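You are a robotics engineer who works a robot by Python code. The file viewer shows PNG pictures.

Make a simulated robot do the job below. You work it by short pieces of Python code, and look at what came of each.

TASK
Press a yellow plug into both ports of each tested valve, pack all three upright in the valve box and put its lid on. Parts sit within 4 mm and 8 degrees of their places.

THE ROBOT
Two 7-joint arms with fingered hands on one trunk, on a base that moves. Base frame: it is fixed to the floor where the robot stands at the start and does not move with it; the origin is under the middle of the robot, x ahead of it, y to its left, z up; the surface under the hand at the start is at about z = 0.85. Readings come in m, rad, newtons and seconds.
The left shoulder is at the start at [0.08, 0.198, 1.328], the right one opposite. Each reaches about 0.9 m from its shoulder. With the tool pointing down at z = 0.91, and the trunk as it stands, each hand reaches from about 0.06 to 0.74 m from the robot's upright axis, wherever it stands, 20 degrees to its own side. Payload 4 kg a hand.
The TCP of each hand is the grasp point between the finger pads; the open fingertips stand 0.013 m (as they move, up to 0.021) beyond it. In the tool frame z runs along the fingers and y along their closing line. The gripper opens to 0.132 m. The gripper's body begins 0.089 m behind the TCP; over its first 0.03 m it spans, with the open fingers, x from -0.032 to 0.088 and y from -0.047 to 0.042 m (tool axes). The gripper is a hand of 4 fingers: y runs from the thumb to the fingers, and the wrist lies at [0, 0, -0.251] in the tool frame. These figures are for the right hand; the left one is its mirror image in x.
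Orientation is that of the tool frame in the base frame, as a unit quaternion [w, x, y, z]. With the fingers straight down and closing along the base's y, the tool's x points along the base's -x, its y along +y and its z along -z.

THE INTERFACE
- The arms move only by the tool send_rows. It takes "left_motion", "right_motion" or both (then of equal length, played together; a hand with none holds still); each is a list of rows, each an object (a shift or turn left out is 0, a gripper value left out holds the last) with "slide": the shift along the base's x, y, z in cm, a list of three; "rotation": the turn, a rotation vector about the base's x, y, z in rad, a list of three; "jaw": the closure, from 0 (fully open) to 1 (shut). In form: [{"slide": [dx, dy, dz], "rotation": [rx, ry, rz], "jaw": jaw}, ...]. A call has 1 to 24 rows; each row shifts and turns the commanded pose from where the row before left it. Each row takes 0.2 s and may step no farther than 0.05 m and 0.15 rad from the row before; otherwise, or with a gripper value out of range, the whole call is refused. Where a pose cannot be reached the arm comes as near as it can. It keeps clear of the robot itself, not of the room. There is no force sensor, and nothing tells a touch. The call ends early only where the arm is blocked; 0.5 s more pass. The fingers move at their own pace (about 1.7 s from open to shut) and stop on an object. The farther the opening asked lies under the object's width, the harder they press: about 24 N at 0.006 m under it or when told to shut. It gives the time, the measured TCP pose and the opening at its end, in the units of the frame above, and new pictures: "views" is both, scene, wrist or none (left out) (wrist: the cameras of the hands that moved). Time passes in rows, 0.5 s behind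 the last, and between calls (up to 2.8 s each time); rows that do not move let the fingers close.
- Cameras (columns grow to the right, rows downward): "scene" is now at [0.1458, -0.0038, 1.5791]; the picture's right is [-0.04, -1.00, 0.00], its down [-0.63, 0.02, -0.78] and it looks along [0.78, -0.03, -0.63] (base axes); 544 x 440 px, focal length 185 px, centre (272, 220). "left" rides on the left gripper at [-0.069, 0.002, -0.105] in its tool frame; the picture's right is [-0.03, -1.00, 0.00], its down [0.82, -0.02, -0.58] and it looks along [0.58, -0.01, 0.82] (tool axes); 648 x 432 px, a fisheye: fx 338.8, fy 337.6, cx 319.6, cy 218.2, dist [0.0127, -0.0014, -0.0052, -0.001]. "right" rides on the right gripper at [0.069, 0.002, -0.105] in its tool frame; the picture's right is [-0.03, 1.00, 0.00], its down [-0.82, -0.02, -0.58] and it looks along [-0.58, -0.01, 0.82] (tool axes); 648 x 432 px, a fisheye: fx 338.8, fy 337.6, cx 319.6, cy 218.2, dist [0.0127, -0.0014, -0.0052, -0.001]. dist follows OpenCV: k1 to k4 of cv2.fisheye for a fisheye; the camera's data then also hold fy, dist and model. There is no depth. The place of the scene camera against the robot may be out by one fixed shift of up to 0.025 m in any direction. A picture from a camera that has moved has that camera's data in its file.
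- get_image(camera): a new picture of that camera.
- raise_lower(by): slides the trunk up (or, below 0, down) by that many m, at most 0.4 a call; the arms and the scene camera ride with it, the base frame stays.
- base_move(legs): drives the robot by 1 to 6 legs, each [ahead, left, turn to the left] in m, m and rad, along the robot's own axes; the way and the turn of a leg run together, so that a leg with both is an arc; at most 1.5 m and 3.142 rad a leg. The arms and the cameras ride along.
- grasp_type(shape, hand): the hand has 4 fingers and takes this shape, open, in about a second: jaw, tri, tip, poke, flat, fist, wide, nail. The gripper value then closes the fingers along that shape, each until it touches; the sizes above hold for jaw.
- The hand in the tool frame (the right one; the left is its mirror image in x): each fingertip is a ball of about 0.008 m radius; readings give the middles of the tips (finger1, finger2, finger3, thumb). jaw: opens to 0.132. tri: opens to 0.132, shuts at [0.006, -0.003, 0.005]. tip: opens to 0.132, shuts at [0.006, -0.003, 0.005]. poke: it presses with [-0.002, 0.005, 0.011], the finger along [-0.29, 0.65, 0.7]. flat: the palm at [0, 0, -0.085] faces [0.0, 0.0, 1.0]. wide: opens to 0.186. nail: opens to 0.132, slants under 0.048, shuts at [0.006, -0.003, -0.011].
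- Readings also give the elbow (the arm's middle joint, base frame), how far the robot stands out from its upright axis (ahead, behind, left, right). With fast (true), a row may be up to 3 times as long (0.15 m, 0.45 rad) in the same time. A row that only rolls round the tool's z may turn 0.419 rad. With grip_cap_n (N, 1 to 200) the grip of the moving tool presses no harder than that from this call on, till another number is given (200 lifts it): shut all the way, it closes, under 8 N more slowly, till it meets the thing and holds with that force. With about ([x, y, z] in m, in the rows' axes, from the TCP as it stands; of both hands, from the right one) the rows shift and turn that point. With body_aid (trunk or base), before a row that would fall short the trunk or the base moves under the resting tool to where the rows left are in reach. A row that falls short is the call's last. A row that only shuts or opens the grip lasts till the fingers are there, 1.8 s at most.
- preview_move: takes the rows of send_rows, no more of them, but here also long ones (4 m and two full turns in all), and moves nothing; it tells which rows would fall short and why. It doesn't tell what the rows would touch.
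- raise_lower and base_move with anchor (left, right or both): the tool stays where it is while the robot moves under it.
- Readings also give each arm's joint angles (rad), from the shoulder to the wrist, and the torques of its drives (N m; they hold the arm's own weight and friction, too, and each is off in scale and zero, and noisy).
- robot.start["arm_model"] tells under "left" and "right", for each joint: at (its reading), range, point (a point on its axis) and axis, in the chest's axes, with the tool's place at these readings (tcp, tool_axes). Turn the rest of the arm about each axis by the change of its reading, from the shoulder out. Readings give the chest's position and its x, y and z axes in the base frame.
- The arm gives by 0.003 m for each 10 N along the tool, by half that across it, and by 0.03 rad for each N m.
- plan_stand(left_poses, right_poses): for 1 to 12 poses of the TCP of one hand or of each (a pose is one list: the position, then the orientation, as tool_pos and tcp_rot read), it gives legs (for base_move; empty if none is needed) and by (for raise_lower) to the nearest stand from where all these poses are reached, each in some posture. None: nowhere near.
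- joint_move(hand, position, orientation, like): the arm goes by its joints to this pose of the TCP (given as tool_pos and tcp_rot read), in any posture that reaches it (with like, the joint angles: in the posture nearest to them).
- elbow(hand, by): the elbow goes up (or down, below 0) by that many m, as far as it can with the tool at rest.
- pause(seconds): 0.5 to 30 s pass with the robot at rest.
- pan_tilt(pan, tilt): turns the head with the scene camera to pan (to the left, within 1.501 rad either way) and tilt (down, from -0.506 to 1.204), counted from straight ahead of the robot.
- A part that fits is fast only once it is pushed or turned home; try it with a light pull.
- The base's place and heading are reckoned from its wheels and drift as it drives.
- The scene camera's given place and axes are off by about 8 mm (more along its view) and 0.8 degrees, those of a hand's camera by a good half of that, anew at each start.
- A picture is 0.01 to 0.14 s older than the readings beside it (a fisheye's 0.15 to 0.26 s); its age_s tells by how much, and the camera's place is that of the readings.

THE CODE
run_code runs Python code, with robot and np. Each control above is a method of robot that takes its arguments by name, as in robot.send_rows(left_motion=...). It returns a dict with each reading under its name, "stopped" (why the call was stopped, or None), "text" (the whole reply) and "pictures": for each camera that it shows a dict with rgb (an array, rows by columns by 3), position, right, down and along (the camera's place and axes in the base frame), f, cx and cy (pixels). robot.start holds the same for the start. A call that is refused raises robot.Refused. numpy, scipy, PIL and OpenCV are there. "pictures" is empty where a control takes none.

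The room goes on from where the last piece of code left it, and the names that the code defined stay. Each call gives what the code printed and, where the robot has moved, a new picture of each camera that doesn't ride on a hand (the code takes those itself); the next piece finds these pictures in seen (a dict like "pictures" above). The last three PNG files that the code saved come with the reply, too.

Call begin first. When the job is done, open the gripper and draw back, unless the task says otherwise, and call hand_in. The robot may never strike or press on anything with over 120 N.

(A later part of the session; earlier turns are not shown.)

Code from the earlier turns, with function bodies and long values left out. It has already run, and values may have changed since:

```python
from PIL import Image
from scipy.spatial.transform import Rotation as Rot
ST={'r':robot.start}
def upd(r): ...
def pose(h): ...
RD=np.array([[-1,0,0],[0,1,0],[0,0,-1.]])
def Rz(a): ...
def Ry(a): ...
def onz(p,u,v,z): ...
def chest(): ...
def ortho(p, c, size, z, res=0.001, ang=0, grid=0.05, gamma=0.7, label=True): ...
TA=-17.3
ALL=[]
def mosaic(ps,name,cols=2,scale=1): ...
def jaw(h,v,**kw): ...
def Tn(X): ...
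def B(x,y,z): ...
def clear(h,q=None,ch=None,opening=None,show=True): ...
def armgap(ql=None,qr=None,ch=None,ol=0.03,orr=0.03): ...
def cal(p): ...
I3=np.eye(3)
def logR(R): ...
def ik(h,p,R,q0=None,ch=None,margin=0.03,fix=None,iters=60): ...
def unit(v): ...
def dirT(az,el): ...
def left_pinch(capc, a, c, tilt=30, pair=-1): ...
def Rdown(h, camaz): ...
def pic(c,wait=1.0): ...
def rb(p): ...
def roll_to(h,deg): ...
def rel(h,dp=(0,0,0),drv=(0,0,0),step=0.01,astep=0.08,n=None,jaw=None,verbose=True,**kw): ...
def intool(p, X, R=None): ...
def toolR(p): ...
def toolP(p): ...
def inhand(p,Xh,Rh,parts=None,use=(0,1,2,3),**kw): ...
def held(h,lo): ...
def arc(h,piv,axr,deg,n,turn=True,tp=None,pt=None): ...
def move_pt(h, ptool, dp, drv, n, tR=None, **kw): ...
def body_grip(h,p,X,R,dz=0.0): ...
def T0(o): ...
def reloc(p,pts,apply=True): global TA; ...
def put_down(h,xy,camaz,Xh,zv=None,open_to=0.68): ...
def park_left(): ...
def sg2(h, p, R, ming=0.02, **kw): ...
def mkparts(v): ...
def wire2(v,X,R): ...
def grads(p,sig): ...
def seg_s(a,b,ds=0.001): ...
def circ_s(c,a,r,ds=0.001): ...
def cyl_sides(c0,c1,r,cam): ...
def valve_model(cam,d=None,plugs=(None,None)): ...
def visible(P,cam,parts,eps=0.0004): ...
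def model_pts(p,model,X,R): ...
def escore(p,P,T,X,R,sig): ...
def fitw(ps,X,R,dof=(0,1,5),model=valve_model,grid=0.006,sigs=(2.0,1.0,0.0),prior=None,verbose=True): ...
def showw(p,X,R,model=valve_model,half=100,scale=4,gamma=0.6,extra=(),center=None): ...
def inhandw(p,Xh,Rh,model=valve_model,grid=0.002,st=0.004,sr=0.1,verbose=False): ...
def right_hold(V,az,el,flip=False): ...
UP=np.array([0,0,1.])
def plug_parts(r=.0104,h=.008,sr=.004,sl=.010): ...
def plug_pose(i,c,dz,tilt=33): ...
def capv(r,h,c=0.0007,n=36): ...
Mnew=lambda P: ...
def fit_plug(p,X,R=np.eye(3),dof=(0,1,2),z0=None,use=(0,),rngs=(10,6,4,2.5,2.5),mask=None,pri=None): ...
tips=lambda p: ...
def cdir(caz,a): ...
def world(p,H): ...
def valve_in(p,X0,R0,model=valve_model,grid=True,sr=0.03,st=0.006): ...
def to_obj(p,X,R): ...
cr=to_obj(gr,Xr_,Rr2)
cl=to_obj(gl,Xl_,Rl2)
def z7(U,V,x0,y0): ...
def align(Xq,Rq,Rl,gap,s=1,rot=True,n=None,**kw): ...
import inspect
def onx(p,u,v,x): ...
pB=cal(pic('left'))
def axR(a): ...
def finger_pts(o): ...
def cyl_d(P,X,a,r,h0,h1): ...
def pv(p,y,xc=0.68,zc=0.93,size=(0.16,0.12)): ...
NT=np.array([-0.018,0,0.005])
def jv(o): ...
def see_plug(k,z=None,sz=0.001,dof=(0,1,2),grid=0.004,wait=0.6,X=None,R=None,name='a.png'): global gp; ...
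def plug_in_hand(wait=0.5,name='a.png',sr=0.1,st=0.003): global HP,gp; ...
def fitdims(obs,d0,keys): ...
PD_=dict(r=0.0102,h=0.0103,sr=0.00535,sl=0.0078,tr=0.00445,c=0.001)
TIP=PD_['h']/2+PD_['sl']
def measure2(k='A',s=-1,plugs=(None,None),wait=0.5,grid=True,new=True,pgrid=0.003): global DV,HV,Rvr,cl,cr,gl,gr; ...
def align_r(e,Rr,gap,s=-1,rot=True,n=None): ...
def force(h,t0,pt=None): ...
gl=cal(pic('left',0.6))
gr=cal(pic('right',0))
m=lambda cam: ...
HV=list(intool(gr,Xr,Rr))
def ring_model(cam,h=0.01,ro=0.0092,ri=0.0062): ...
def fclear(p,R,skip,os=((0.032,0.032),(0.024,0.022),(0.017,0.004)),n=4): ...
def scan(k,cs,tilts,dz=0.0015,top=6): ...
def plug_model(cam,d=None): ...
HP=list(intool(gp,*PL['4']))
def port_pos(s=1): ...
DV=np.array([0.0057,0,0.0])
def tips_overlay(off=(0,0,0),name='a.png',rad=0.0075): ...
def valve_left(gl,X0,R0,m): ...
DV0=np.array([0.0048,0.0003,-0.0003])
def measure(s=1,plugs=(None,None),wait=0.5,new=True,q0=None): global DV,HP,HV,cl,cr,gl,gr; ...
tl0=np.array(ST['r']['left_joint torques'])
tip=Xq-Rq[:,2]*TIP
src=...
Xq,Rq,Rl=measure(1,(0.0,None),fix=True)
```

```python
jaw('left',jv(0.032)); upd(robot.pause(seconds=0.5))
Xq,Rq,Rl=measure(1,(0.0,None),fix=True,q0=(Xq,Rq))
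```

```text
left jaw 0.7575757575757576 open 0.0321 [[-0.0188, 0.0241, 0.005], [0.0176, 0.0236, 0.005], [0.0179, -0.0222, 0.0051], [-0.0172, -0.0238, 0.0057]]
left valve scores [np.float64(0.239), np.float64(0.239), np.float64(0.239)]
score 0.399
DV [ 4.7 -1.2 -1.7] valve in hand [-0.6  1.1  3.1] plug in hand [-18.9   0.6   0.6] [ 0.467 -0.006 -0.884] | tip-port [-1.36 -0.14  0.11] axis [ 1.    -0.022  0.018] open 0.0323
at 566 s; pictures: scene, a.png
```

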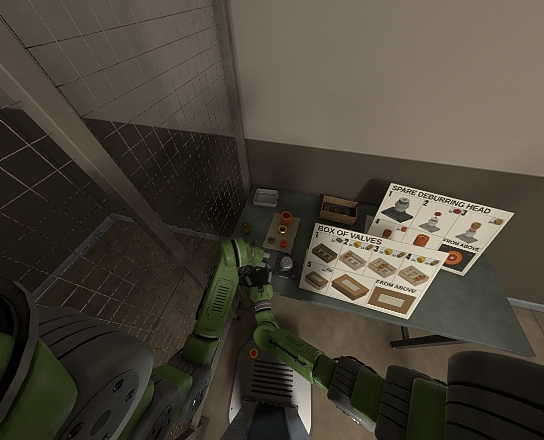

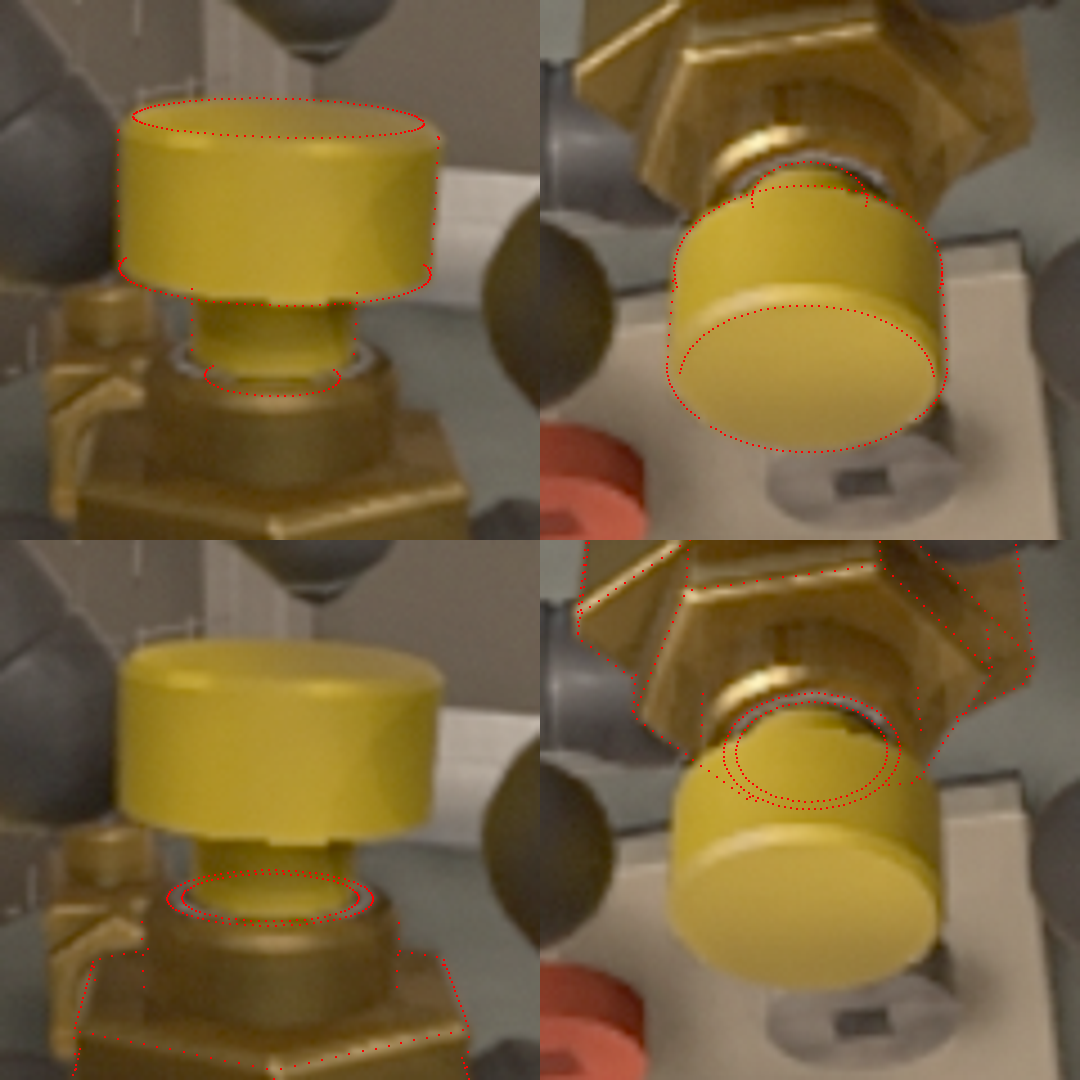

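```python
PQ=(Xq,Rq)
rel('left',[0,0,0.028],step=0.007)
jaw('left',1.0,grip_cap_n=20)
p0,R0=pose('left'); r=sg2('left',*left_pinch(p0+R0@NT,UP,dirT(165,0),10),step=0.01,astep=0.08,ming=0.008)
def press_view(plugs=(0.0,None),s=1,fitplug=True):
    global PQ,gl,gr,cl,cr,DV
    gl=cal(pic('left',0.5)); gr=cal(pic('right',0)); Xr,Rr=world(gr,HV)
    cr=to_obj(gr,Xr,Rr)
    g=PQ[0][0]*s-0.037-PD_['h']/2; pg=list(plugs); pg[(s+1)//2]=max(g,0); m=lambda cam:valve_model(cam,None,tuple(pg))
    Xl,Rl=valve_left(gl,Xr+DV0,Rr,m); DV=Xl-Xr; cl=to_obj(gl,Xl,Rl)
    if fitplug:
        X0,R0=PQ; M=model_pts(cr,plug_model,X0,R0); sc=[(escore(cr,*M,X0-np.array([s*d,0,0]),R0,0.7),d) for d in np.arange(-0.001,max(g,0)+0.0015,0.00025)]; X0=X0-np.array([s*max(sc)[1],0,0])
        PQ=fitw([cr],X0,R0,dof=(0,1,4,5),model=plug_model,grid=0,sigs=(0.7,0.0),prior=lambda X,R:0.002*np.sum((logR(R@R0.T)/0.05)**2),verbose=False)
    tp=Rl.T@(toolP(gl)+toolR(gl)@NT-Xl); top=PQ[0]+PQ[1][:,2]*PD_['h']/2
    print('DV',(DV*1000).round(1),'tips-top',((tp-top)*1000).round(1),'gap mm',round((PQ[0][0]*s-0.037-PD_['h']/2)*1000,2),'axis',PQ[1][:,2].round(3),'F',force('left',tl0))
    mosaic([showw(cr,*PQ,plug_model,70,4,center=[s*.047,0,0]),showw(cl,np.zeros(3),I3,m,70,4,center=[s*.047,0,0])],'a.png')
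    return tp-top,Rl
tl0=np.array(ST['r']['left_joint torques'])
e,Rl=press_view(); print(ST['r']['left_fingertips'])
```

```text
left T [0.5775 0.3683 0.9841] moved-cmd mm [-0.2  0.9 -0.5] open 0.0323 t 567.6
left jaw 1.0 open 0.0 [[-0.0178, 0.0071, 0.0059], [0.0185, 0.0065, 0.0069], [0.018, -0.0066, 0.0062], [-0.0186, -0.006, 0.0059]]
left at [0.6638 0.1784 0.9808] err mm [ 0.7258 -0.5556  1.7084] ang 0.61 open 0.0 t 570.9
left {'head': (0.076, 'finger')}
left valve scores [np.float64(0.336), np.float64(0.336), np.float64(0.336)]
DV [3.4 0.1 0.5] tips-top [19.  -0.8 -4.2] gap mm 6.52 axis [ 0.999 -0.036  0.017] F [ 1.2  0.1 -0.9]
[[-0.0181, 0.0051, 0.0055], [0.0178, 0.0041, 0.0036], [0.0177, -0.0048, 0.004], [-0.0187, -0.0044, 0.0053]]
at 571 s; pictures: scene, a.png
```

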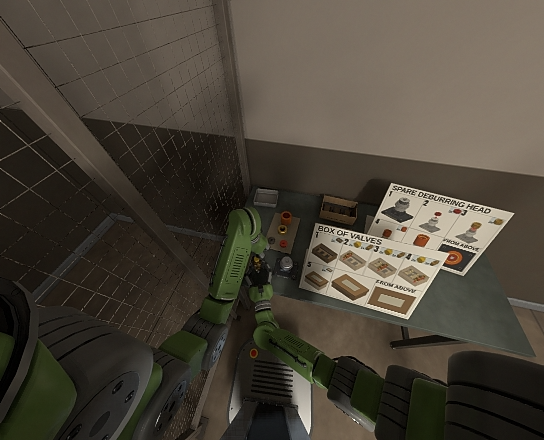

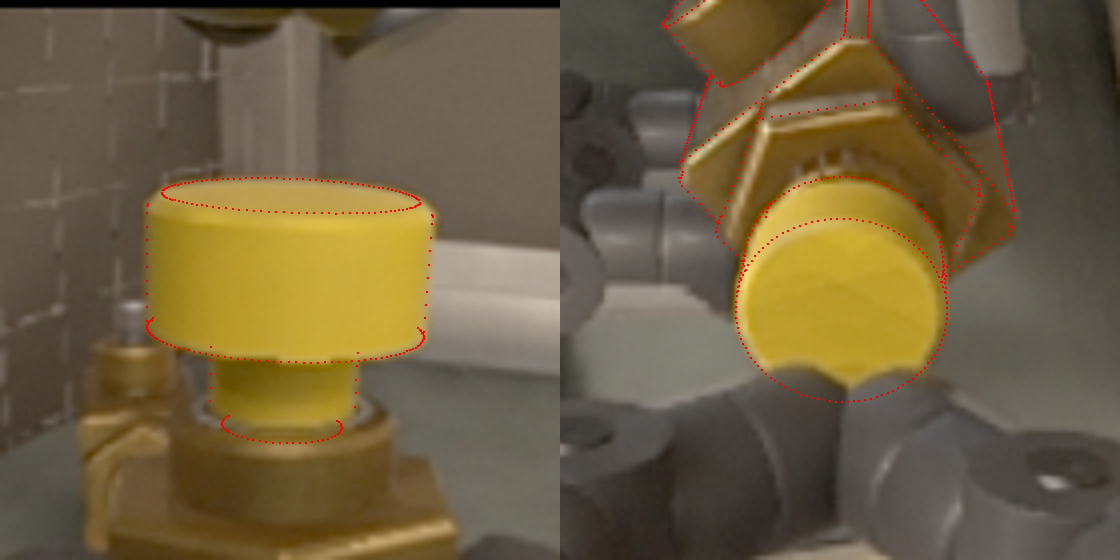

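```python
rel('left',Rl@(np.array([0.011,0,0])-e),n=3)
e,Rl=press_view()
if np.hypot(e[1],e[2])>0.0008:
    rel('left',Rl@(np.array([0,-e[1],-e[2]])),n=1); e,Rl=press_view()
tl0=np.array(ST['r']['left_joint torques'])
```

```text
left T [0.5769 0.3665 0.9732] moved-cmd mm [-1.2  0.   0.3] open 0.0 t 572.3
left valve scores [np.float64(0.304), np.float64(0.304), np.float64(0.304)]
DV [4.8 1.7 0.3] tips-top [12.6  0.1 -0. ] gap mm 6.46 axis [ 0.999 -0.042  0.013] F [-0.6  0.5  0.3]
at 573 s; pictures: scene, a.png
```

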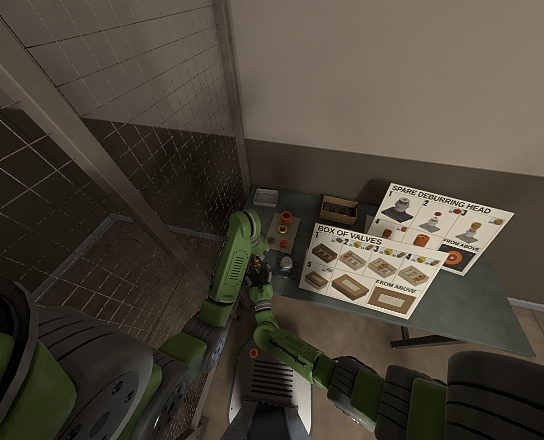

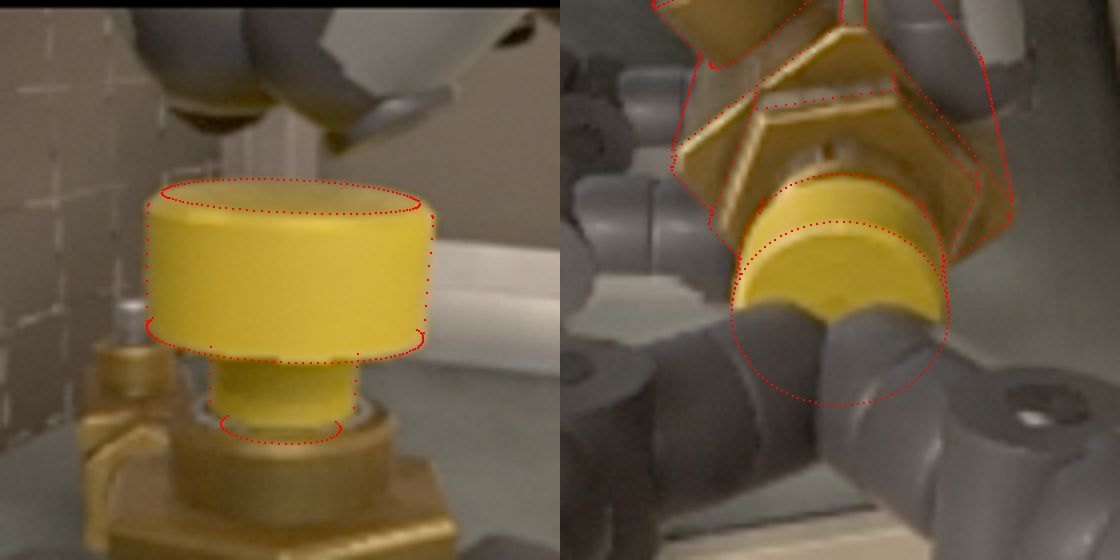

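```python
rel('left',[0,0,-0.0065],n=5); e,Rl=press_view()
Image.open('a.png').save('b.png')
if abs(PQ[1][0,2])>0.99:
    rel('left',[0,0,-0.004],n=4); e,Rl=press_view()
```

```text
left T [0.5778 0.3664 0.9674] moved-cmd mm [ 0.6 -0.3  0.5] open 0.0 t 574.1
left valve scores [np.float64(0.286), np.float64(0.286), np.float64(0.286)]
DV [ 4.3  1.3 -2.5] tips-top [ 9.4 -1.2 -0.4] gap mm 4.79 axis [ 0.992 -0.006  0.124] F [-1.9 -1.4  5.6]
left T [0.5777 0.366  0.9642] moved-cmd mm [-0.3 -0.3  1.2] open 0.0 t 575.9
left valve scores [np.float64(0.278), np.float64(0.278), np.float64(0.278)]
DV [ 4.7 -0.5 -2.5] tips-top [10.8 -1.6 -0.4] gap mm 1.09 axis [0.996 0.005 0.094] F [-0.6 -0.4  5.2]
at 576 s; pictures: scene, b.png, a.png
```

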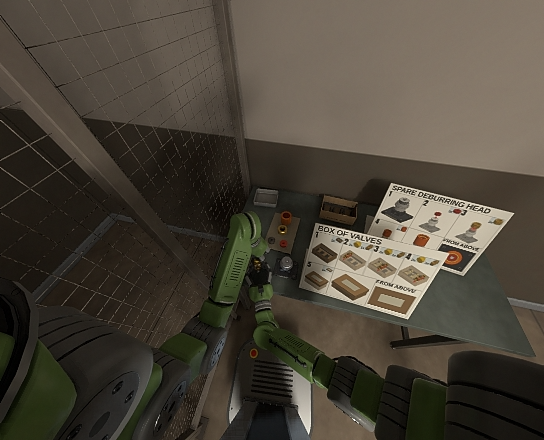

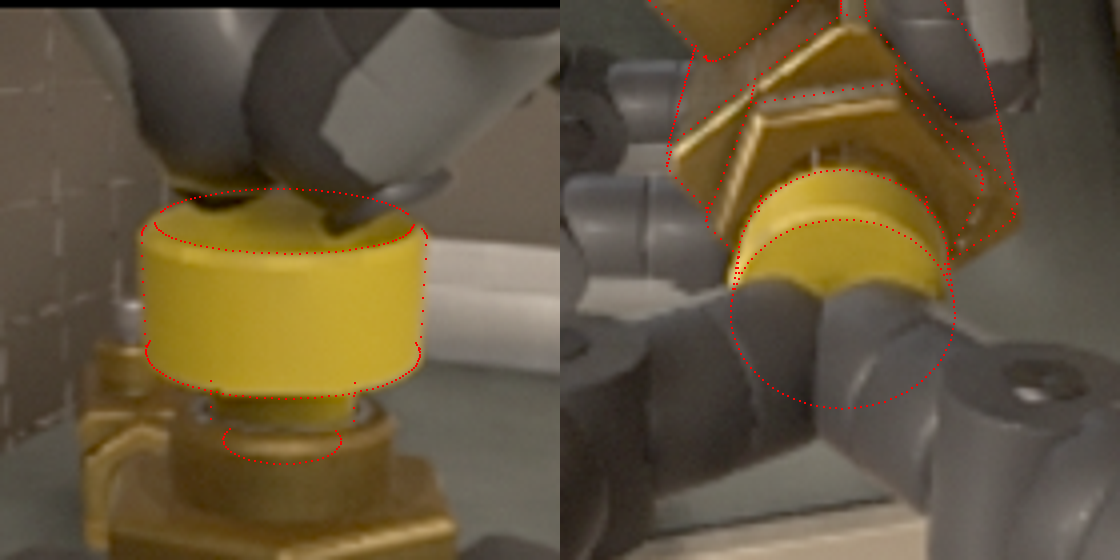

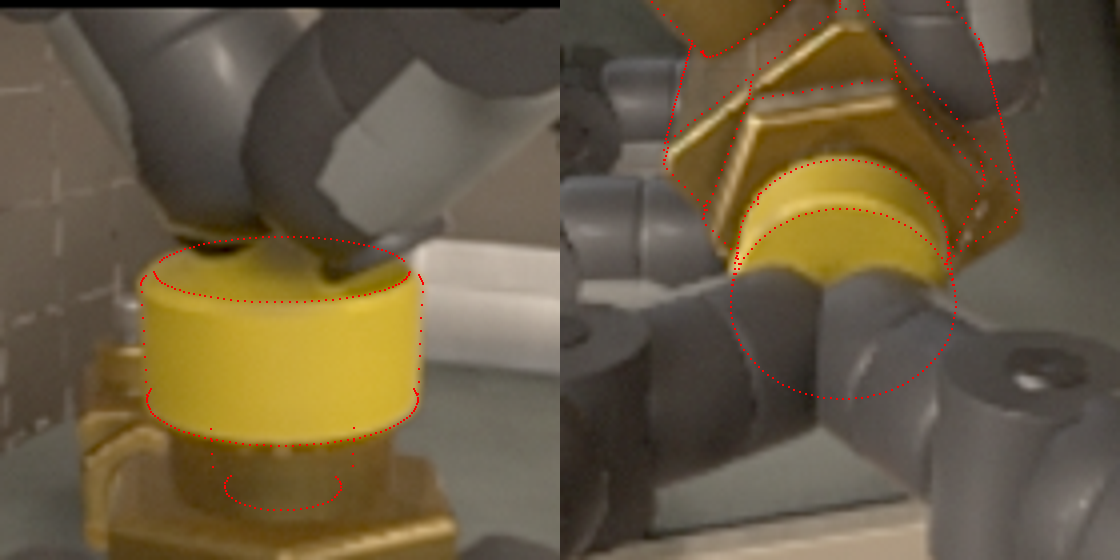

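```python
rel('left',np.array([0,0,-0.004])+Rl@[0,0,-0.0008],n=4); e,Rl=press_view()
Image.open('a.png').save('b.png')
rel('left',[0,0,-0.003],n=3); e,Rl=press_view()
```

```text
left T [0.579  0.3663 0.9616] moved-cmd mm [ 0.8 -0.2  1.4] open 0.0 t 577.4
left valve scores [np.float64(0.311), np.float64(0.311), np.float64(0.311)]
DV [3.7 0.2 0.7] tips-top [ 6.9 -1.8 -1. ] gap mm -0.12 axis [0.999 0.012 0.034] F [-1.1  0.1  9.7]
left T [0.5788 0.3661 0.9615] moved-cmd mm [-0.2 -0.2  3. ] open 0.0 t 578.6
left valve scores [np.float64(0.304), np.float64(0.304), np.float64(0.299)]
DV [4.  0.1 0.2] tips-top [ 7.3 -1.8 -0.9] gap mm -0.17 axis [0.999 0.009 0.031] F [-1.8  1.2 14.8]
at 579 s; pictures: scene, b.png, a.png
```

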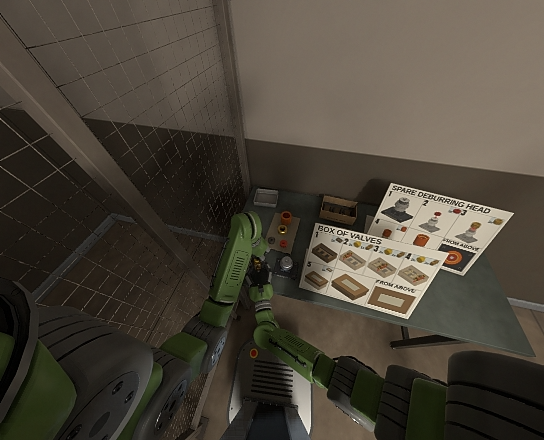

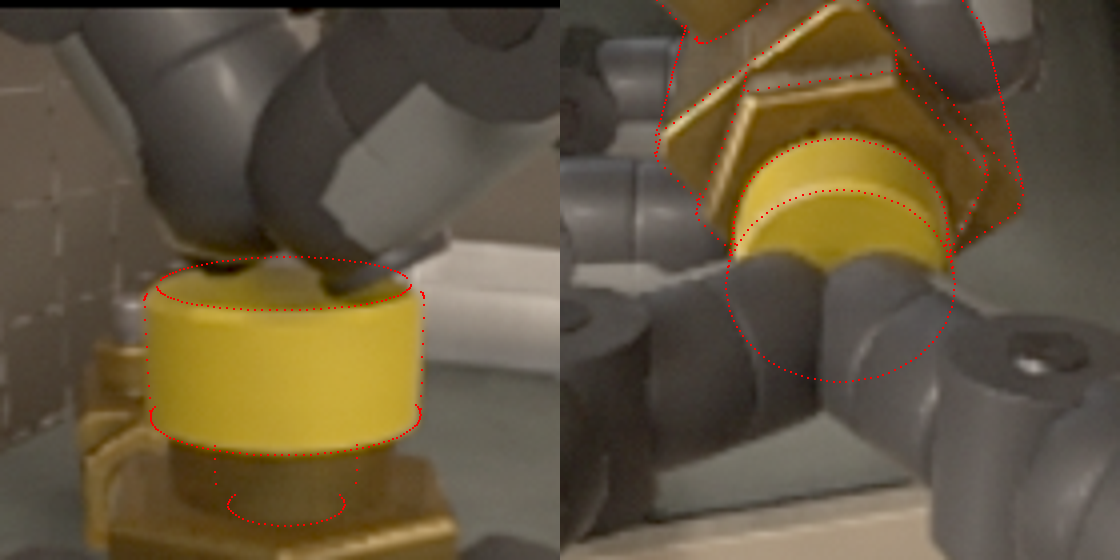

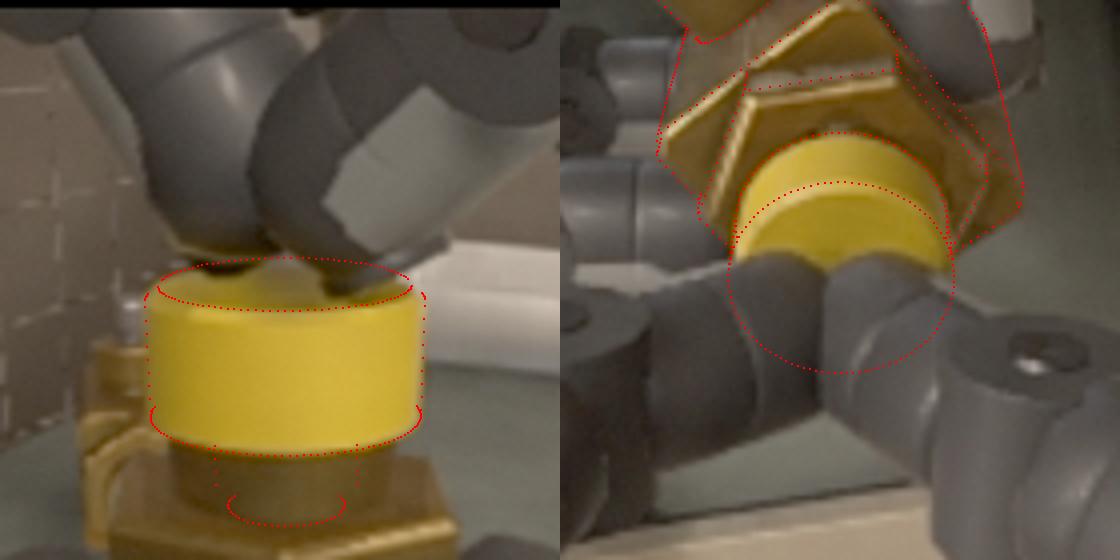

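```python
rel('left',[0,0,-0.002],n=2); upd(robot.pause(seconds=0.5)); print(force('left',tl0))
rel('left',[0,0,0.016],n=5)
jaw('left',jv(0.032),grip_cap_n=10)
e,Rl=press_view(); Image.open('a.png').save('b.png')
rel('left',Rl@(np.array([-0.004,0,0])-e),n=4)
jaw('left',jv(0.010)); upd(robot.pause(seconds=1.0)); print(ST['r']['left_fingertips'])
tl0=np.array(ST['r']['left_joint torques']); tq0=np.array(ST['r']['right_joint torques'])
rel('left',[0,0,0.002],n=3); print(force('left',tl0),force('right',tq0))
rel('left',[0,0,0.0015],n=3); print(force('left',tl0),force('right',tq0))
jaw('left',jv(0.032)); rel('left',[0,0,0.025],n=4)
e,Rl=press_view()
```

```text
left T [0.5789 0.3659 0.9614] moved-cmd mm [-0.1 -0.1  2. ] open 0.0 t 579.6
[-2.9  0.6 21.3]
left T [0.577  0.3666 0.9691] moved-cmd mm [-1.6  1.1 -8.2] open 0.0 t 581.6
left jaw 0.7575757575757576 open 0.0311 [[-0.0175, 0.0237, 0.0059], [0.0187, 0.0238, 0.005], [0.0183, -0.0235, 0.0045], [-0.019, -0.0244, 0.0053]]
left valve scores [np.float64(0.364), np.float64(0.364), np.float64(0.364)]
DV [ 3.5  0.4 -1.5] tips-top [15.2 -0.5 -0.2] gap mm -0.4 axis [ 1.    -0.006  0.005] F [ 0.1 -0.3  0. ]
left T [0.5762 0.3666 0.949 ] moved-cmd mm [-0.9 -0.3 -0.7] open 0.0316 t 584.2
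left jaw 0.9242424242424242 open 0.0175 [[-0.018, 0.0152, 0.0053], [0.0177, 0.0091, 0.0038], [0.0178, -0.011, 0.0022], [-0.019, -0.0164, 0.0049]]
[[-0.0183, 0.0153, 0.0045], [0.0183, 0.0058, 0.002], [0.018, -0.0064, 0.0004], [-0.019, -0.0164, 0.0049]]
left T [0.577  0.3668 0.9496] moved-cmd mm [ 0.8 -0.3 -1.4] open 0.0157 t 587.1
[-2.   1.5 -0.8] [-1.   0.5  1.5]
left T [0.5772 0.3683 0.9514] moved-cmd mm [0.6 1.4 0.3] open 0.0156 t 587.9
[ 1.9 -1.2 -6.5] [-0.7  2.2  4. ]
left jaw 0.7575757575757576 open 0.0309 [[-0.0179, 0.0235, 0.0053], [0.0178, 0.0231, 0.005], [0.0172, -0.0244, 0.005], [-0.0188, -0.0235, 0.0041]]
left T [0.5772 0.3673 0.9762] moved-cmd mm [ 1.   1.9 -2.2] open 0.0309 t 590.8
left valve scores [np.float64(0.369), np.float64(0.369), np.float64(0.369)]
DV [3.1 0.8 0.1] tips-top [23.  -0.1  0.4] gap mm 0.03 axis [ 1.    -0.009 -0.03 ] F [-0.6 -0.2  1.2]
at 591 s; pictures: scene, b.png, a.png
```

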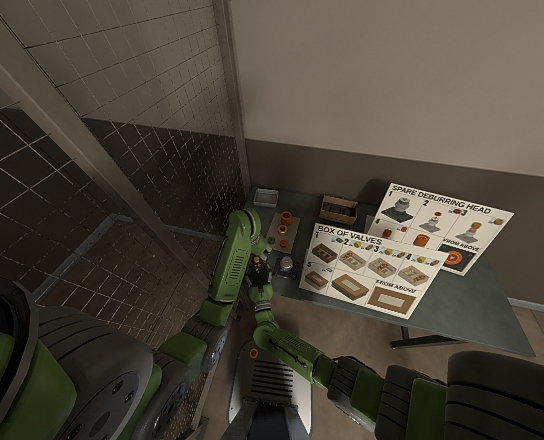

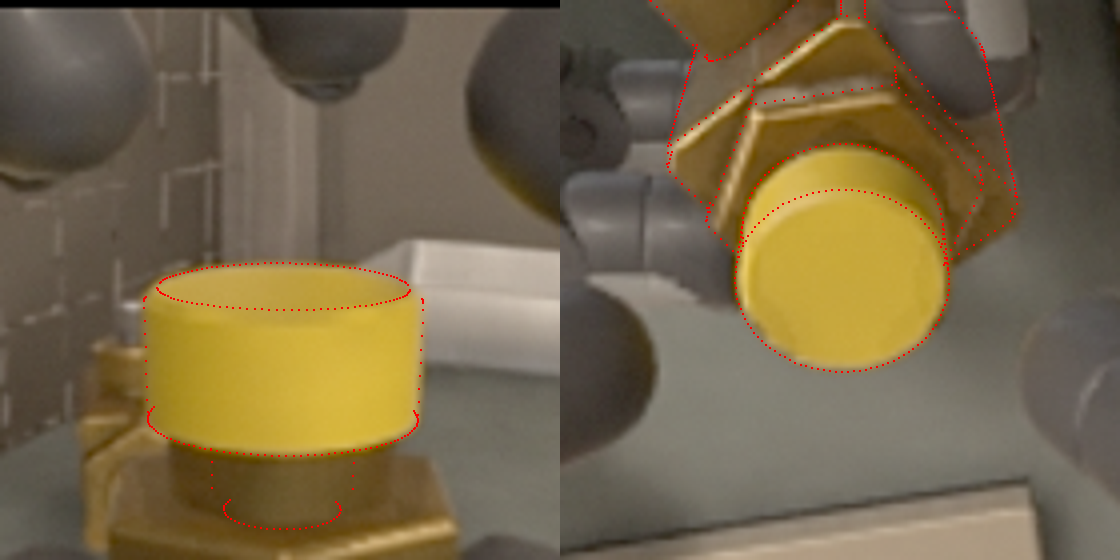

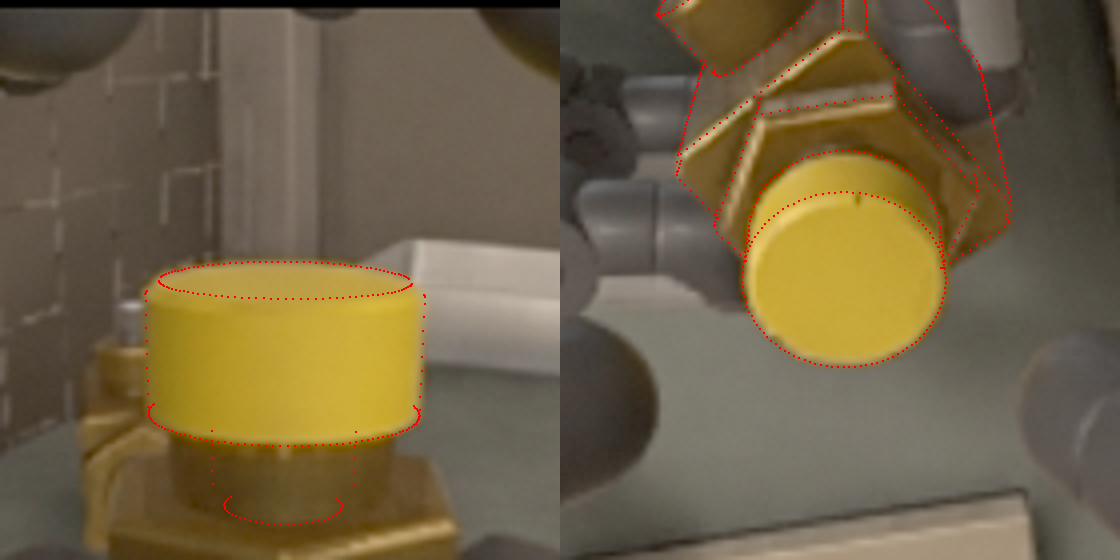

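```python
jaw('left',1.0,grip_cap_n=20)
rel('left',Rl@(np.array([0.011,0.0005,0])-e),n=4)
tl0=np.array(ST['r']['left_joint torques'])
rel('left',[0,0,-0.006],n=4); print(force('left',tl0))
rel('left',[0,0,-0.004],n=4); print(force('left',tl0))
if force('left',tl0)[2]<14: rel('left',[0,0,-0.003],n=3); print(force('left',tl0))
rel('left',[0,0,0.008],n=4); rel('left',[0,0,0.022],n=4)
jaw('left',jv(0.045))
e,Rl=press_view()
```

```text
left jaw 1.0 open 0.0 [[-0.0185, 0.0074, 0.0046], [0.0179, 0.0035, 0.0055], [0.0175, -0.0057, 0.0045], [-0.0191, -0.0041, 0.005]]
left T [0.5758 0.368  0.9663] moved-cmd mm [-1.5  0.4  2.2] open 0.0 t 594.2
left T [0.5765 0.3666 0.9624] moved-cmd mm [ 0.2 -1.6  2.1] open 0.0 t 595.2
[-1.5  0.3  5.6]
left T [0.5793 0.367  0.9621] moved-cmd mm [ 2.8 -0.4  3.7] open 0.0 t 596.1
[-3.   1.2 12.7]
left T [0.5792 0.3674 0.9618] moved-cmd mm [0.1 0.4 2.7] open 0.0 t 596.9
[-1.7  0.2 18.2]
left T [0.5796 0.3671 0.962 ] moved-cmd mm [ 0.3 -0.4 -7.8] open 0.0 t 597.9
left T [0.576  0.3664 0.981 ] moved-cmd mm [-3.7  0.4 -3. ] open 0.0 t 599.9
left jaw 0.6590909090909092 open 0.0437 [[-0.018, 0.0293, 0.0046], [0.0183, 0.0302, 0.0061], [0.0182, -0.0294, 0.0045], [-0.0191, -0.0298, 0.0051]]
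left valve scores [np.float64(0.379), np.float64(0.379), np.float64(0.379)]
DV [ 4.4  0.7 -1.2] tips-top [28.5  1.2  0. ] gap mm -0.4 axis [ 1.     0.001 -0.007] F [ 1.   0.  -0.8]
at 602 s; pictures: scene, a.png
```

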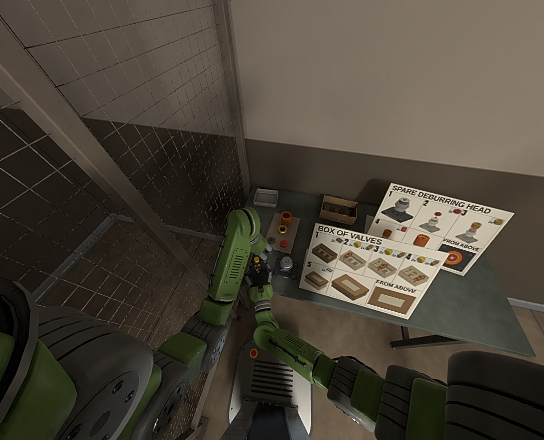

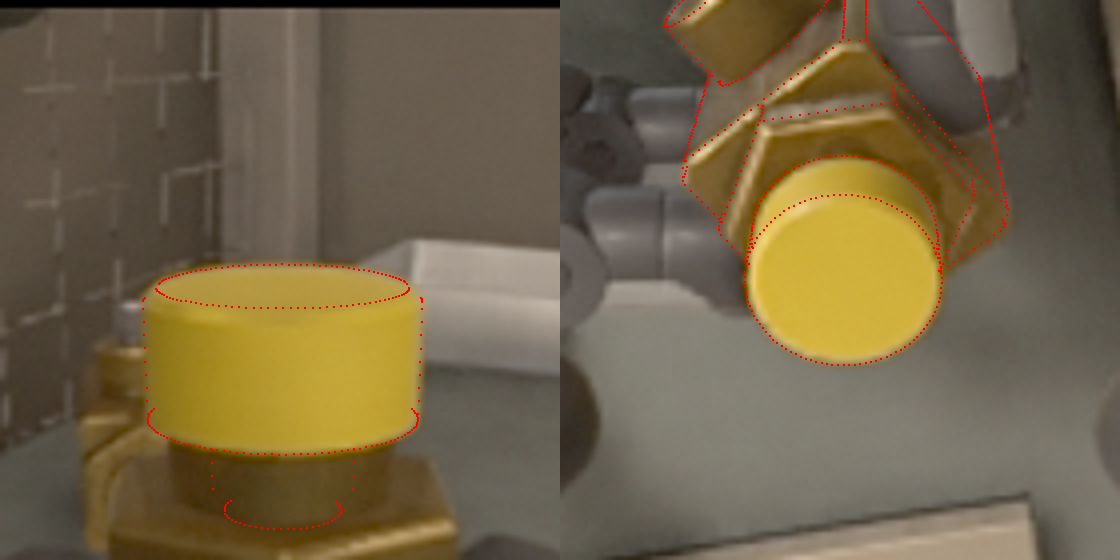

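```python
ql=np.array(ST['r']['left_joint angles']); c,C=chest()
for dz in (0,-0.05,-0.1):
    for xy in ((0.82,0.465),(0.84,0.465)):
        print(dz,xy,ik('left',B(*xy,0.87),Rdown('left',270),[0,0.5,0,1.0,2.2,2.2,2.2],ch=(c+[0,0,dz],C),margin=0.05))
```

```text
0 (0.82, 0.465) (array([-0.0536,  0.9831, -0.1302,  0.49  ,  2.7074,  1.5474,  2.6213]), np.float64(0.0508174964042169))
0 (0.84, 0.465) (array([-0.0563,  1.0043, -0.1379,  0.4757,  2.7209,  1.517 ,  2.6405]), np.float64(0.06466849322121723))
-0.05 (0.82, 0.465) (array([-0.0537,  1.034 , -0.1173,  0.5078,  2.6529,  1.6764,  2.5641]), np.float64(0.03369538150062605))
-0.05 (0.84, 0.465) (array([-0.0564,  1.0577, -0.1271,  0.4913,  2.6696,  1.6486,  2.5864]), np.float64(0.048995548631104544))
-0.1 (0.82, 0.465) (array([-0.0537,  1.0441, -0.0747,  0.5692,  2.5771,  1.8397,  2.4853]), np.float64(0.017435349064132296))
-0.1 (0.84, 0.465) (array([-0.0565,  1.0778, -0.0927,  0.5431,  2.601 ,  1.805 ,  2.5145]), np.float64(0.03395796155337453))
at 602 s; pictures: none, as the robot has not moved
```

```python
XL=onz(pB,686/2,520/2,0.872); XL[2]=0.8678
best=None
for az in (20,30,40):
    X,R=fitw([pB],XL,Rz(TA+az),dof=(0,1,5),grid=0.008,verbose=False); s=escore(pB,*model_pts(pB,valve_model,X,R),X,R,0.0)
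    if best is None or s>best[0]: best=(s,X,R)
VL=best[1:]; print(best[0],Tn(VL[0]),np.degrees(np.arctan2(VL[1][1,0],VL[1][0,0]))-TA)
gv=cal([p for p in ALL if p['cam']=='left' and abs(p['r']['t']-511)<1.2][0])
print('grey',Tn(onz(gv,1106/2,195/2,0.868)),'red',Tn(onz(gv,1132/2,312/2,0.868)),'board corner',Tn(onz(gv,918/2,128/2,0.858)),'pb corner',Tn(onz(gv,838/2,54/2,0.858)))
c0=(Rz(-TA)@B(0.70,0.44,0))[:2]
mosaic([ortho(pB,c0,(0.24,0.24),0.86,res=0.0004,ang=TA,grid=None),showw(pB,*VL,valve_model,75,4)],'a.png')
```

```text
0.2847203820557956 [0.7396 0.4904 0.8678] 31.347199815382673
grey [0.7061 0.3409 0.868 ] red [0.7036 0.2797 0.868 ] board corner [0.6684 0.3828 0.858 ] pb corner [0.6633 0.4127 0.858 ]
at 602 s; pictures: a.png
```

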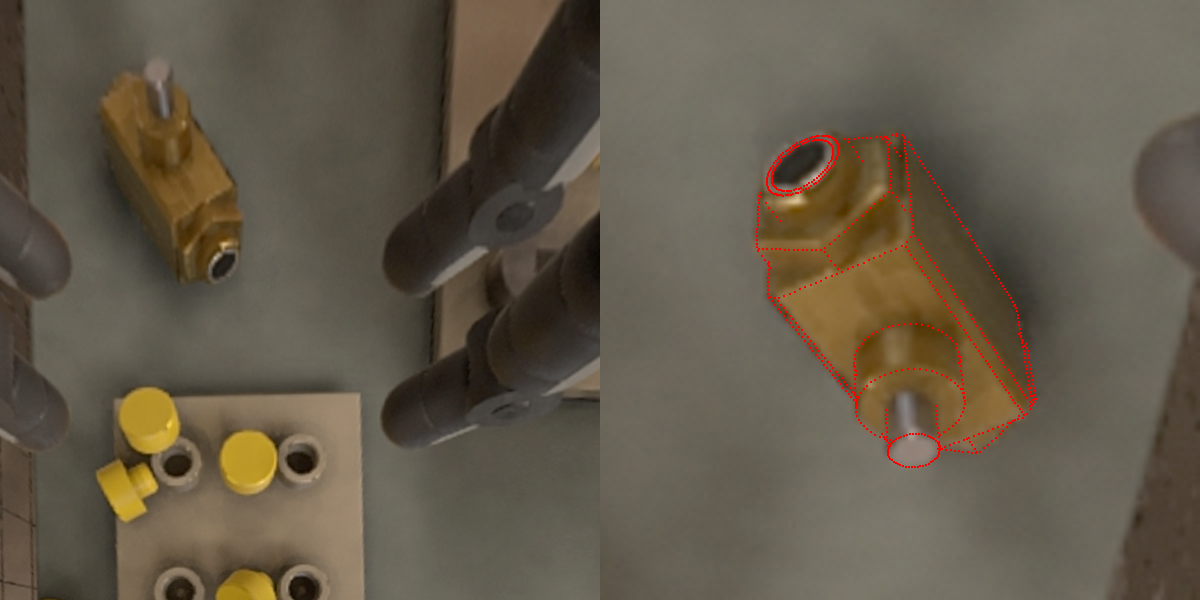

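```python
r=sg2('left',*left_pinch(B(0.58,0.43,1.02),UP,dirT(170,0),5),step=0.02,ming=0.012)
r=sg2('left',B(0.62,0.45,1.2),Rz(TA+5)@Ry(-45)@RD@Rz(-180),step=0.03,ming=0.012) if False else r
qr=np.array(ST['r']['right_joint angles']); ql=np.array(ST['r']['left_joint angles'])
qs=[]
for el,z in ((0,0.95),(-30,0.96),(-60,0.95),(-89.9,0.93),(-89.9,0.87)):
    az=25 if el>-50 else (12 if el>-80 else 0)
    p,R=right_hold(B(0.575,0.362,z),az,el); qr,e=ik('right',p,R,qr,margin=0.0); qs.append(qr); print(el,qr.round(2),round(e,4),{k:v for k,v in clear('right',qr,opening=0.025,show=False).items() if v[0]<0.05})
for nm,(p,R) in {'high':(B(0.62,0.44,1.2),Rz(TA+5)@Ry(-45)@RD@Rz(-180)),'overL':(B(0.73,0.49,0.97),Rdown('left',211)),'high2':(B(0.64,0.48,1.22),Rz(TA+5)@Ry(-45)@RD@Rz(-180)),'back':(B(0.45,0.48,1.1),Rdown('left',180))}.items():
    q,e=ik('left',p,R,ql,margin=0.0); print(nm,round(e,4),[armgap(ql=q,qr=x) for x in qs],clear('left',q,opening=0.045,show=False)['fence'])
```

```text
left at [0.6972 0.2328 1.0261] err mm [ 0.8962  2.3067 -0.4498] ang 0.66 open 0.0435 t 603.2
left {}
0 [-1.04 -0.25  0.2   1.26  0.95  0.96  0.26] 0.0 {'head': (0.026, 'finger')}
-30 [-0.96 -0.52  0.68  1.43  2.07  0.97 -0.84] 0.0 {'head': (0.036, 'finger')}
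-60 [-0.86 -0.3   0.9   1.17  2.26  1.67 -1.28] 0.0 {'head': (0.049, 'finger')}
-89.9 [-0.67  0.09  0.85  0.74  2.44  2.07 -1.45] 0.0 {'head': (0.044, 'finger')}
-89.9 [-0.67  0.16  0.66  0.71  2.55  1.86 -1.35] 0.0 {'head': (0.031, 'finger')}
high 0.0 [(0.11, 'mid', 'wrist'), (0.046, 'mid', 'wrist'), (0.01, 'elbow', 'wrist'), (-0.027, 'finger', 'wrist'), (0.018, 'finger', 'wrist')] (0.091, 'wrist')
overL 0.0 [(0.126, 'mid', 'cam'), (0.077, 'elbow', 'cam'), (-0.015, 'mid', 'wrist'), (-0.009, 'elbow', 'wrist'), (0.002, 'elbow', 'wrist')] (0.04, 'finger')
high2 0.0 [(0.129, 'mid', 'wrist'), (0.053, 'mid', 'wrist'), (0.019, 'elbow', 'wrist'), (0.019, 'finger', 'wrist'), (0.063, 'finger', 'wrist')] (0.051, 'wrist')
back 0.0087 [(0.124, 'finger', 'cam'), (0.091, 'finger', 'cam'), (0.033, 'finger', 'wrist'), (0.065, 'finger', 'wrist'), (0.06, 'finger', 'wrist')] (0.038, 'wrist')
at 603 s; pictures: scene
```

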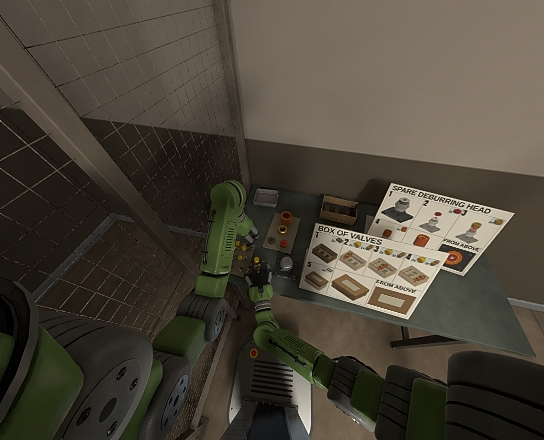

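```python
ql=np.array(ST['r']['left_joint angles'])
q,e=ik('left',B(0.60,0.45,1.12),Rz(TA+5)@Ry(-35)@RD@Rz(-170),ql,margin=0.0)
q,e=ik('left',B(0.68,0.46,1.30),Rz(TA+5)@Ry(-60)@RD@Rz(-180),q,margin=0.0); print(e,[armgap(ql=q,qr=x) for x in qs],clear('left',q,opening=0.045,show=False))
park_left(); print(ST['r']['left_joint angles'],[armgap(qr=x) for x in qs])
```

```text
1.1053147564798033e-05 [(0.118, 'mid', 'cam'), (0.043, 'mid', 'wrist'), (0.005, 'elbow', 'wrist'), (0.057, 'cam', 'wrist'), (0.093, 'elbow', 'fore')] {'sheet1': (0.283, 'finger'), 'sheet2': (0.578, 'finger'), 'head': (0.274, 'mid'), 'orange': (0.405, 'finger'), 'ring': (0.407, 'finger'), 'fence': (0.074, 'wrist'), 'wall': (0.384, 'finger'), 'table': (0.256, 'mid')}
left at [0.7079 0.2525 1.1215] err mm [2.0484 0.858  1.5   ] ang 0.33 open 0.0435 t 604.7
left {'fence': (0.078, 'wrist')}
left at [0.7844 0.2348 1.3036] err mm [-0.7709 -2.4046  3.6   ] ang 0.1 open 0.0435 t 606.2
left {'fence': (0.077, 'wrist')}
[-0.033, 0.058, 0.613, 2.147, 2.379, 2.211, 0.778] [(0.129, 'mid', 'cam'), (0.045, 'mid', 'wrist'), (0.008, 'elbow', 'wrist'), (0.056, 'cam', 'wrist'), (0.099, 'elbow', 'fore')]
at 606 s; pictures: scene
```

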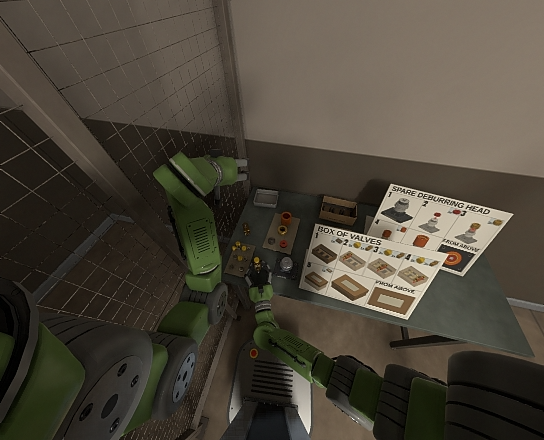

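```python
rel('right',[0,0,0.05],step=0.01)
for el,az,z in ((-30,30,0.965),(-60,38,0.965),(-89.9,15,0.94)):
    r=sg2('right',*right_hold(B(0.575,0.362,z),az,el),step=0.02,astep=0.09,ming=0.02); print(armgap())
    if r is None or not held('right',0.02): break
print(ST['r']['right_joint angles'])
```

```text
right T [0.5552 0.3702 0.9482] moved-cmd mm [-0.2  0.5  0.5] open 0.0252 t 607.7
right at [0.6537 0.175  0.9676] err mm [ 0.6414 -0.7358  0.5304] ang 0.3 open 0.0248 t 609.4
right {'head': (0.036, 'finger')}
(0.061, 'mid', 'wrist')
right at [0.6539 0.175  0.9679] err mm [-0.3744 -0.8488 -0.0847] ang 0.28 open 0.0248 t 611.1
right {'head': (0.047, 'finger')}
(0.056, 'elbow', 'wrist')
right at [0.657  0.1768 0.941 ] err mm [ 0.7337  0.5456 -2.101 ] ang 0.39 open 0.0248 t 613.8
right {'head': (0.047, 'finger')}
(0.052, 'cam', 'wrist')
[-0.67, 0.054, 0.913, 0.724, 2.438, 2.075, -1.716]
at 614 s; pictures: scene
```

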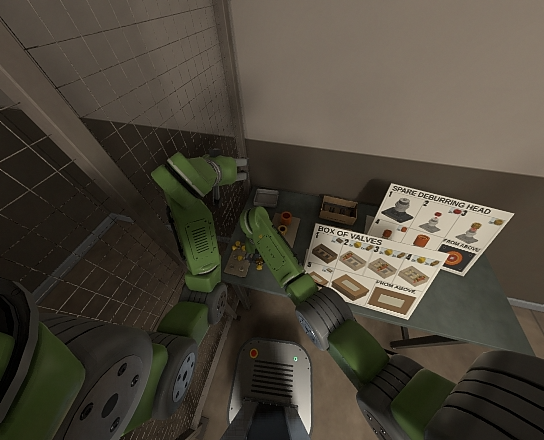

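```python
def put2(h,xy,camaz,H,zv,open_to=0.68,rise=0.075,mind=0.008):
    Rt=Rdown(h,camaz); Rv=Rt@H[1]; Rt=Rot.from_rotvec(np.cross(Rv[:,2],UP)).as_matrix()@Rt
    r=sg2(h,B(xy[0],xy[1],zv+0.035)-Rt@H[0],Rt,step=0.015,astep=0.08,mind=mind,ming=0.012)
    if r is None or not held(h,0.02): return None
    r=sg2(h,B(xy[0],xy[1],zv+0.006)-Rt@H[0],Rt,step=0.008,astep=0.08,mind=mind,ming=0.012)
    if r is None: return None
    t0=np.array(ST['r'][h+'_joint torques'])
    for i in range(7):
        rel(h,[0,0,-0.002],n=2,verbose=False); F=force(h,t0); z=(pose(h)[0]+pose(h)[1]@H[0])[2]; print(' z',z.round(4),F)
        if F[2]>3.0: break
    Xw,Rw=pose(h)[0]+pose(h)[1]@H[0],pose(h)[1]@H[1]
    jaw(h,open_to); rel(h,[0,0,rise],step=0.012)
    return Xw,Rw
VM=put2('right',(0.575,0.362),0,HV,0.868)
g=cal(pic('right',0.5)); m2=lambda cam:valve_model(cam,None,(-0.0002,-0.0002))
X,R=fitw([g],VM[0],Rz(TA),dof=(0,1,2,5),model=m2,grid=0.004); print(Tn(X),np.degrees(np.arctan2(R[1,0],R[0,0]))-TA)
mosaic([showw(g,X,R,m2,100,3.5),showw(g,X,R,None,100,3.5)],'a.png')
```

```text
right at [0.656  0.1763 0.907 ] err mm [-0.5384  0.2473  0.9038] ang 0.17 open 0.0248 t 615.0
right {'head': (0.031, 'finger')}
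right at [0.6576 0.1756 0.8778] err mm [ 1.0616 -0.4527  0.7038] ang 0.18 open 0.0248 t 616.3
right {'head': (0.029, 'finger')}
 z 0.8726 [-0.4  1.  -0.6]
 z 0.87 [-1.3 -1.6  1.8]
 z 0.8698 [-2.7 -1.2  6.2]
right jaw 0.68 open 0.0425 [[0.0183, 0.0288, 0.0048], [-0.0175, 0.0289, 0.0046], [-0.0178, -0.0289, 0.0051], [0.0185, -0.0291, 0.0052]]
right T [0.5761 0.3631 0.9458] moved-cmd mm [ 1.5  0.2 -1.4] open 0.0425 t 621.3
score 0.404
[0.5731 0.3623 0.8707] -0.6887556905653582
at 622 s; pictures: scene, a.png
```

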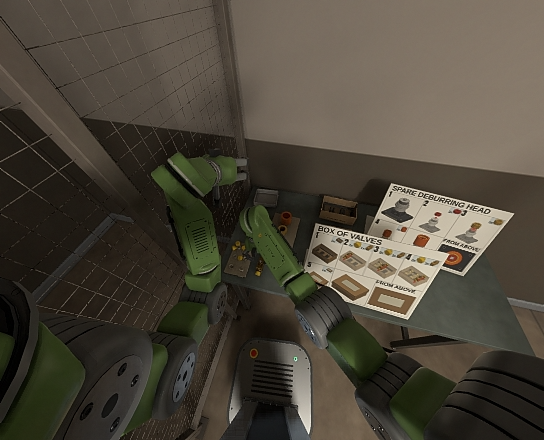

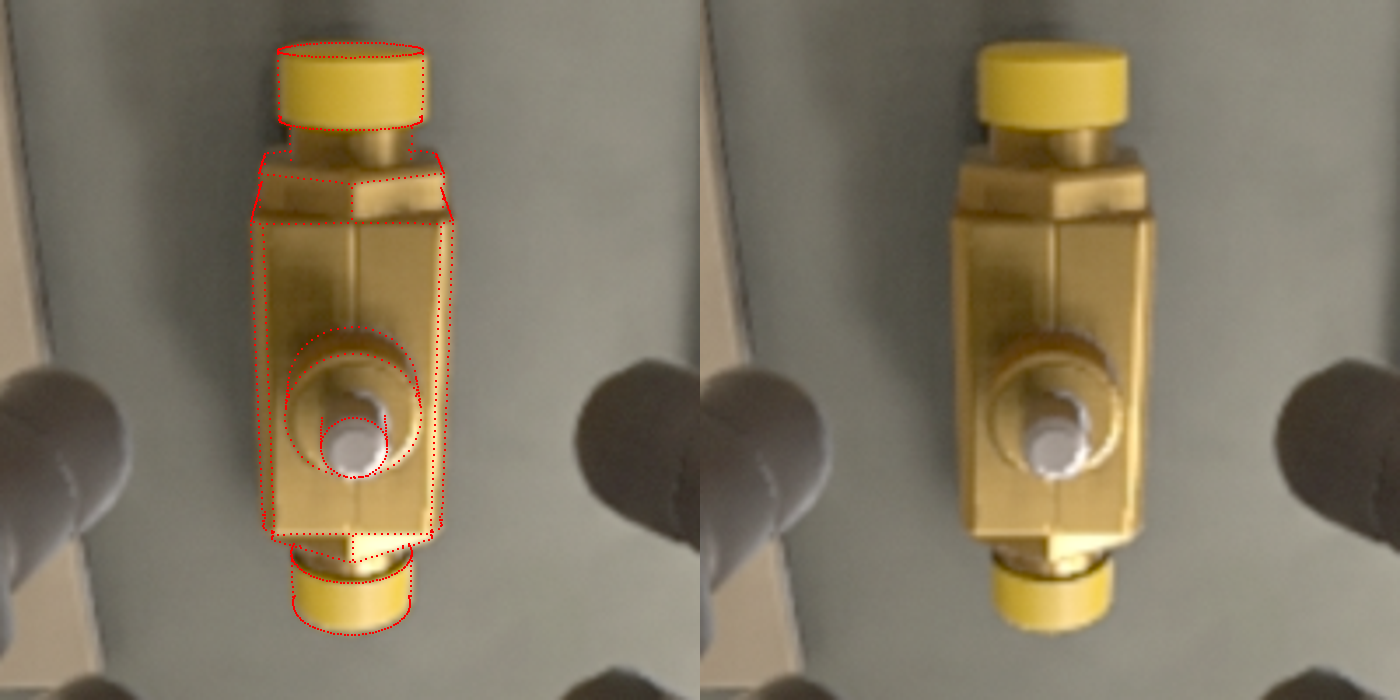

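```python
r=sg2('right',B(0.54,0.33,1.0),Rdown('right',0),step=0.03,ming=0.015)
RW=(B(0.45,0.08,1.0),Rdown('right',0))
if r is not None: r=sg2('right',B(0.47,0.22,1.0),Rdown('right',0),step=0.03,ming=0.015)
if r is not None: r=sg2('right',*RW,step=0.03,ming=0.015)
print(ST['r']['right_joint angles'],ST['r']['chest position'])
q,e=ik('left',B(0.578,0.362,0.87),Rdown('left',180),[0,0,0.3,1.6,2.3,2.3,0.6]); print(q,armgap(ql=q))
q,e=ik('left',B(0.765,0.415,0.872),Rdown('left',180),q); print(q,e,armgap(ql=q))
q,e=ik('left',B(0.7396,0.4904,0.872),Rdown('left',211),q); print(q,e,armgap(ql=q))
```

```text
right at [0.6109 0.1543 1.0001] err mm [-1.7434 -0.8421  0.1   ] ang 0.42 open 0.0425 t 622.9
right {'head': (0.055, 'finger')}
right at [0.5139 0.0731 0.9999] err mm [ 1.0079  1.9203 -0.1   ] ang 0.24 open 0.0425 t 625.0
right {'sheet1': (0.073, 'cam')}
right at [ 0.4514 -0.0576  1.0011] err mm [-0.4506 -1.2103  1.1   ] ang 0.24 open 0.0425 t 627.0
right {'sheet1': (0.076, 'cam')}
[-0.162, -1.093, 1.262, 1.758, 2.157, 2.501, -2.246] [0.1911, 0.1493, 1.4165]
[-0.2569  0.0537  0.2007  1.5178  2.3555  2.2154  0.8941] (0.196, 'fore', 'finger')
[-0.1299  1.1001 -0.2115  0.329   2.7276  1.4419  1.1392] 0.00028410692869034235 (0.207, 'mid', 'wrist')
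[ 0.0063  0.8271 -0.1171  0.7285  2.6111  1.7297  1.4276] 1.3634333296150895e-05 (0.238, 'mid', 'wrist')
at 627 s; pictures: scene
```

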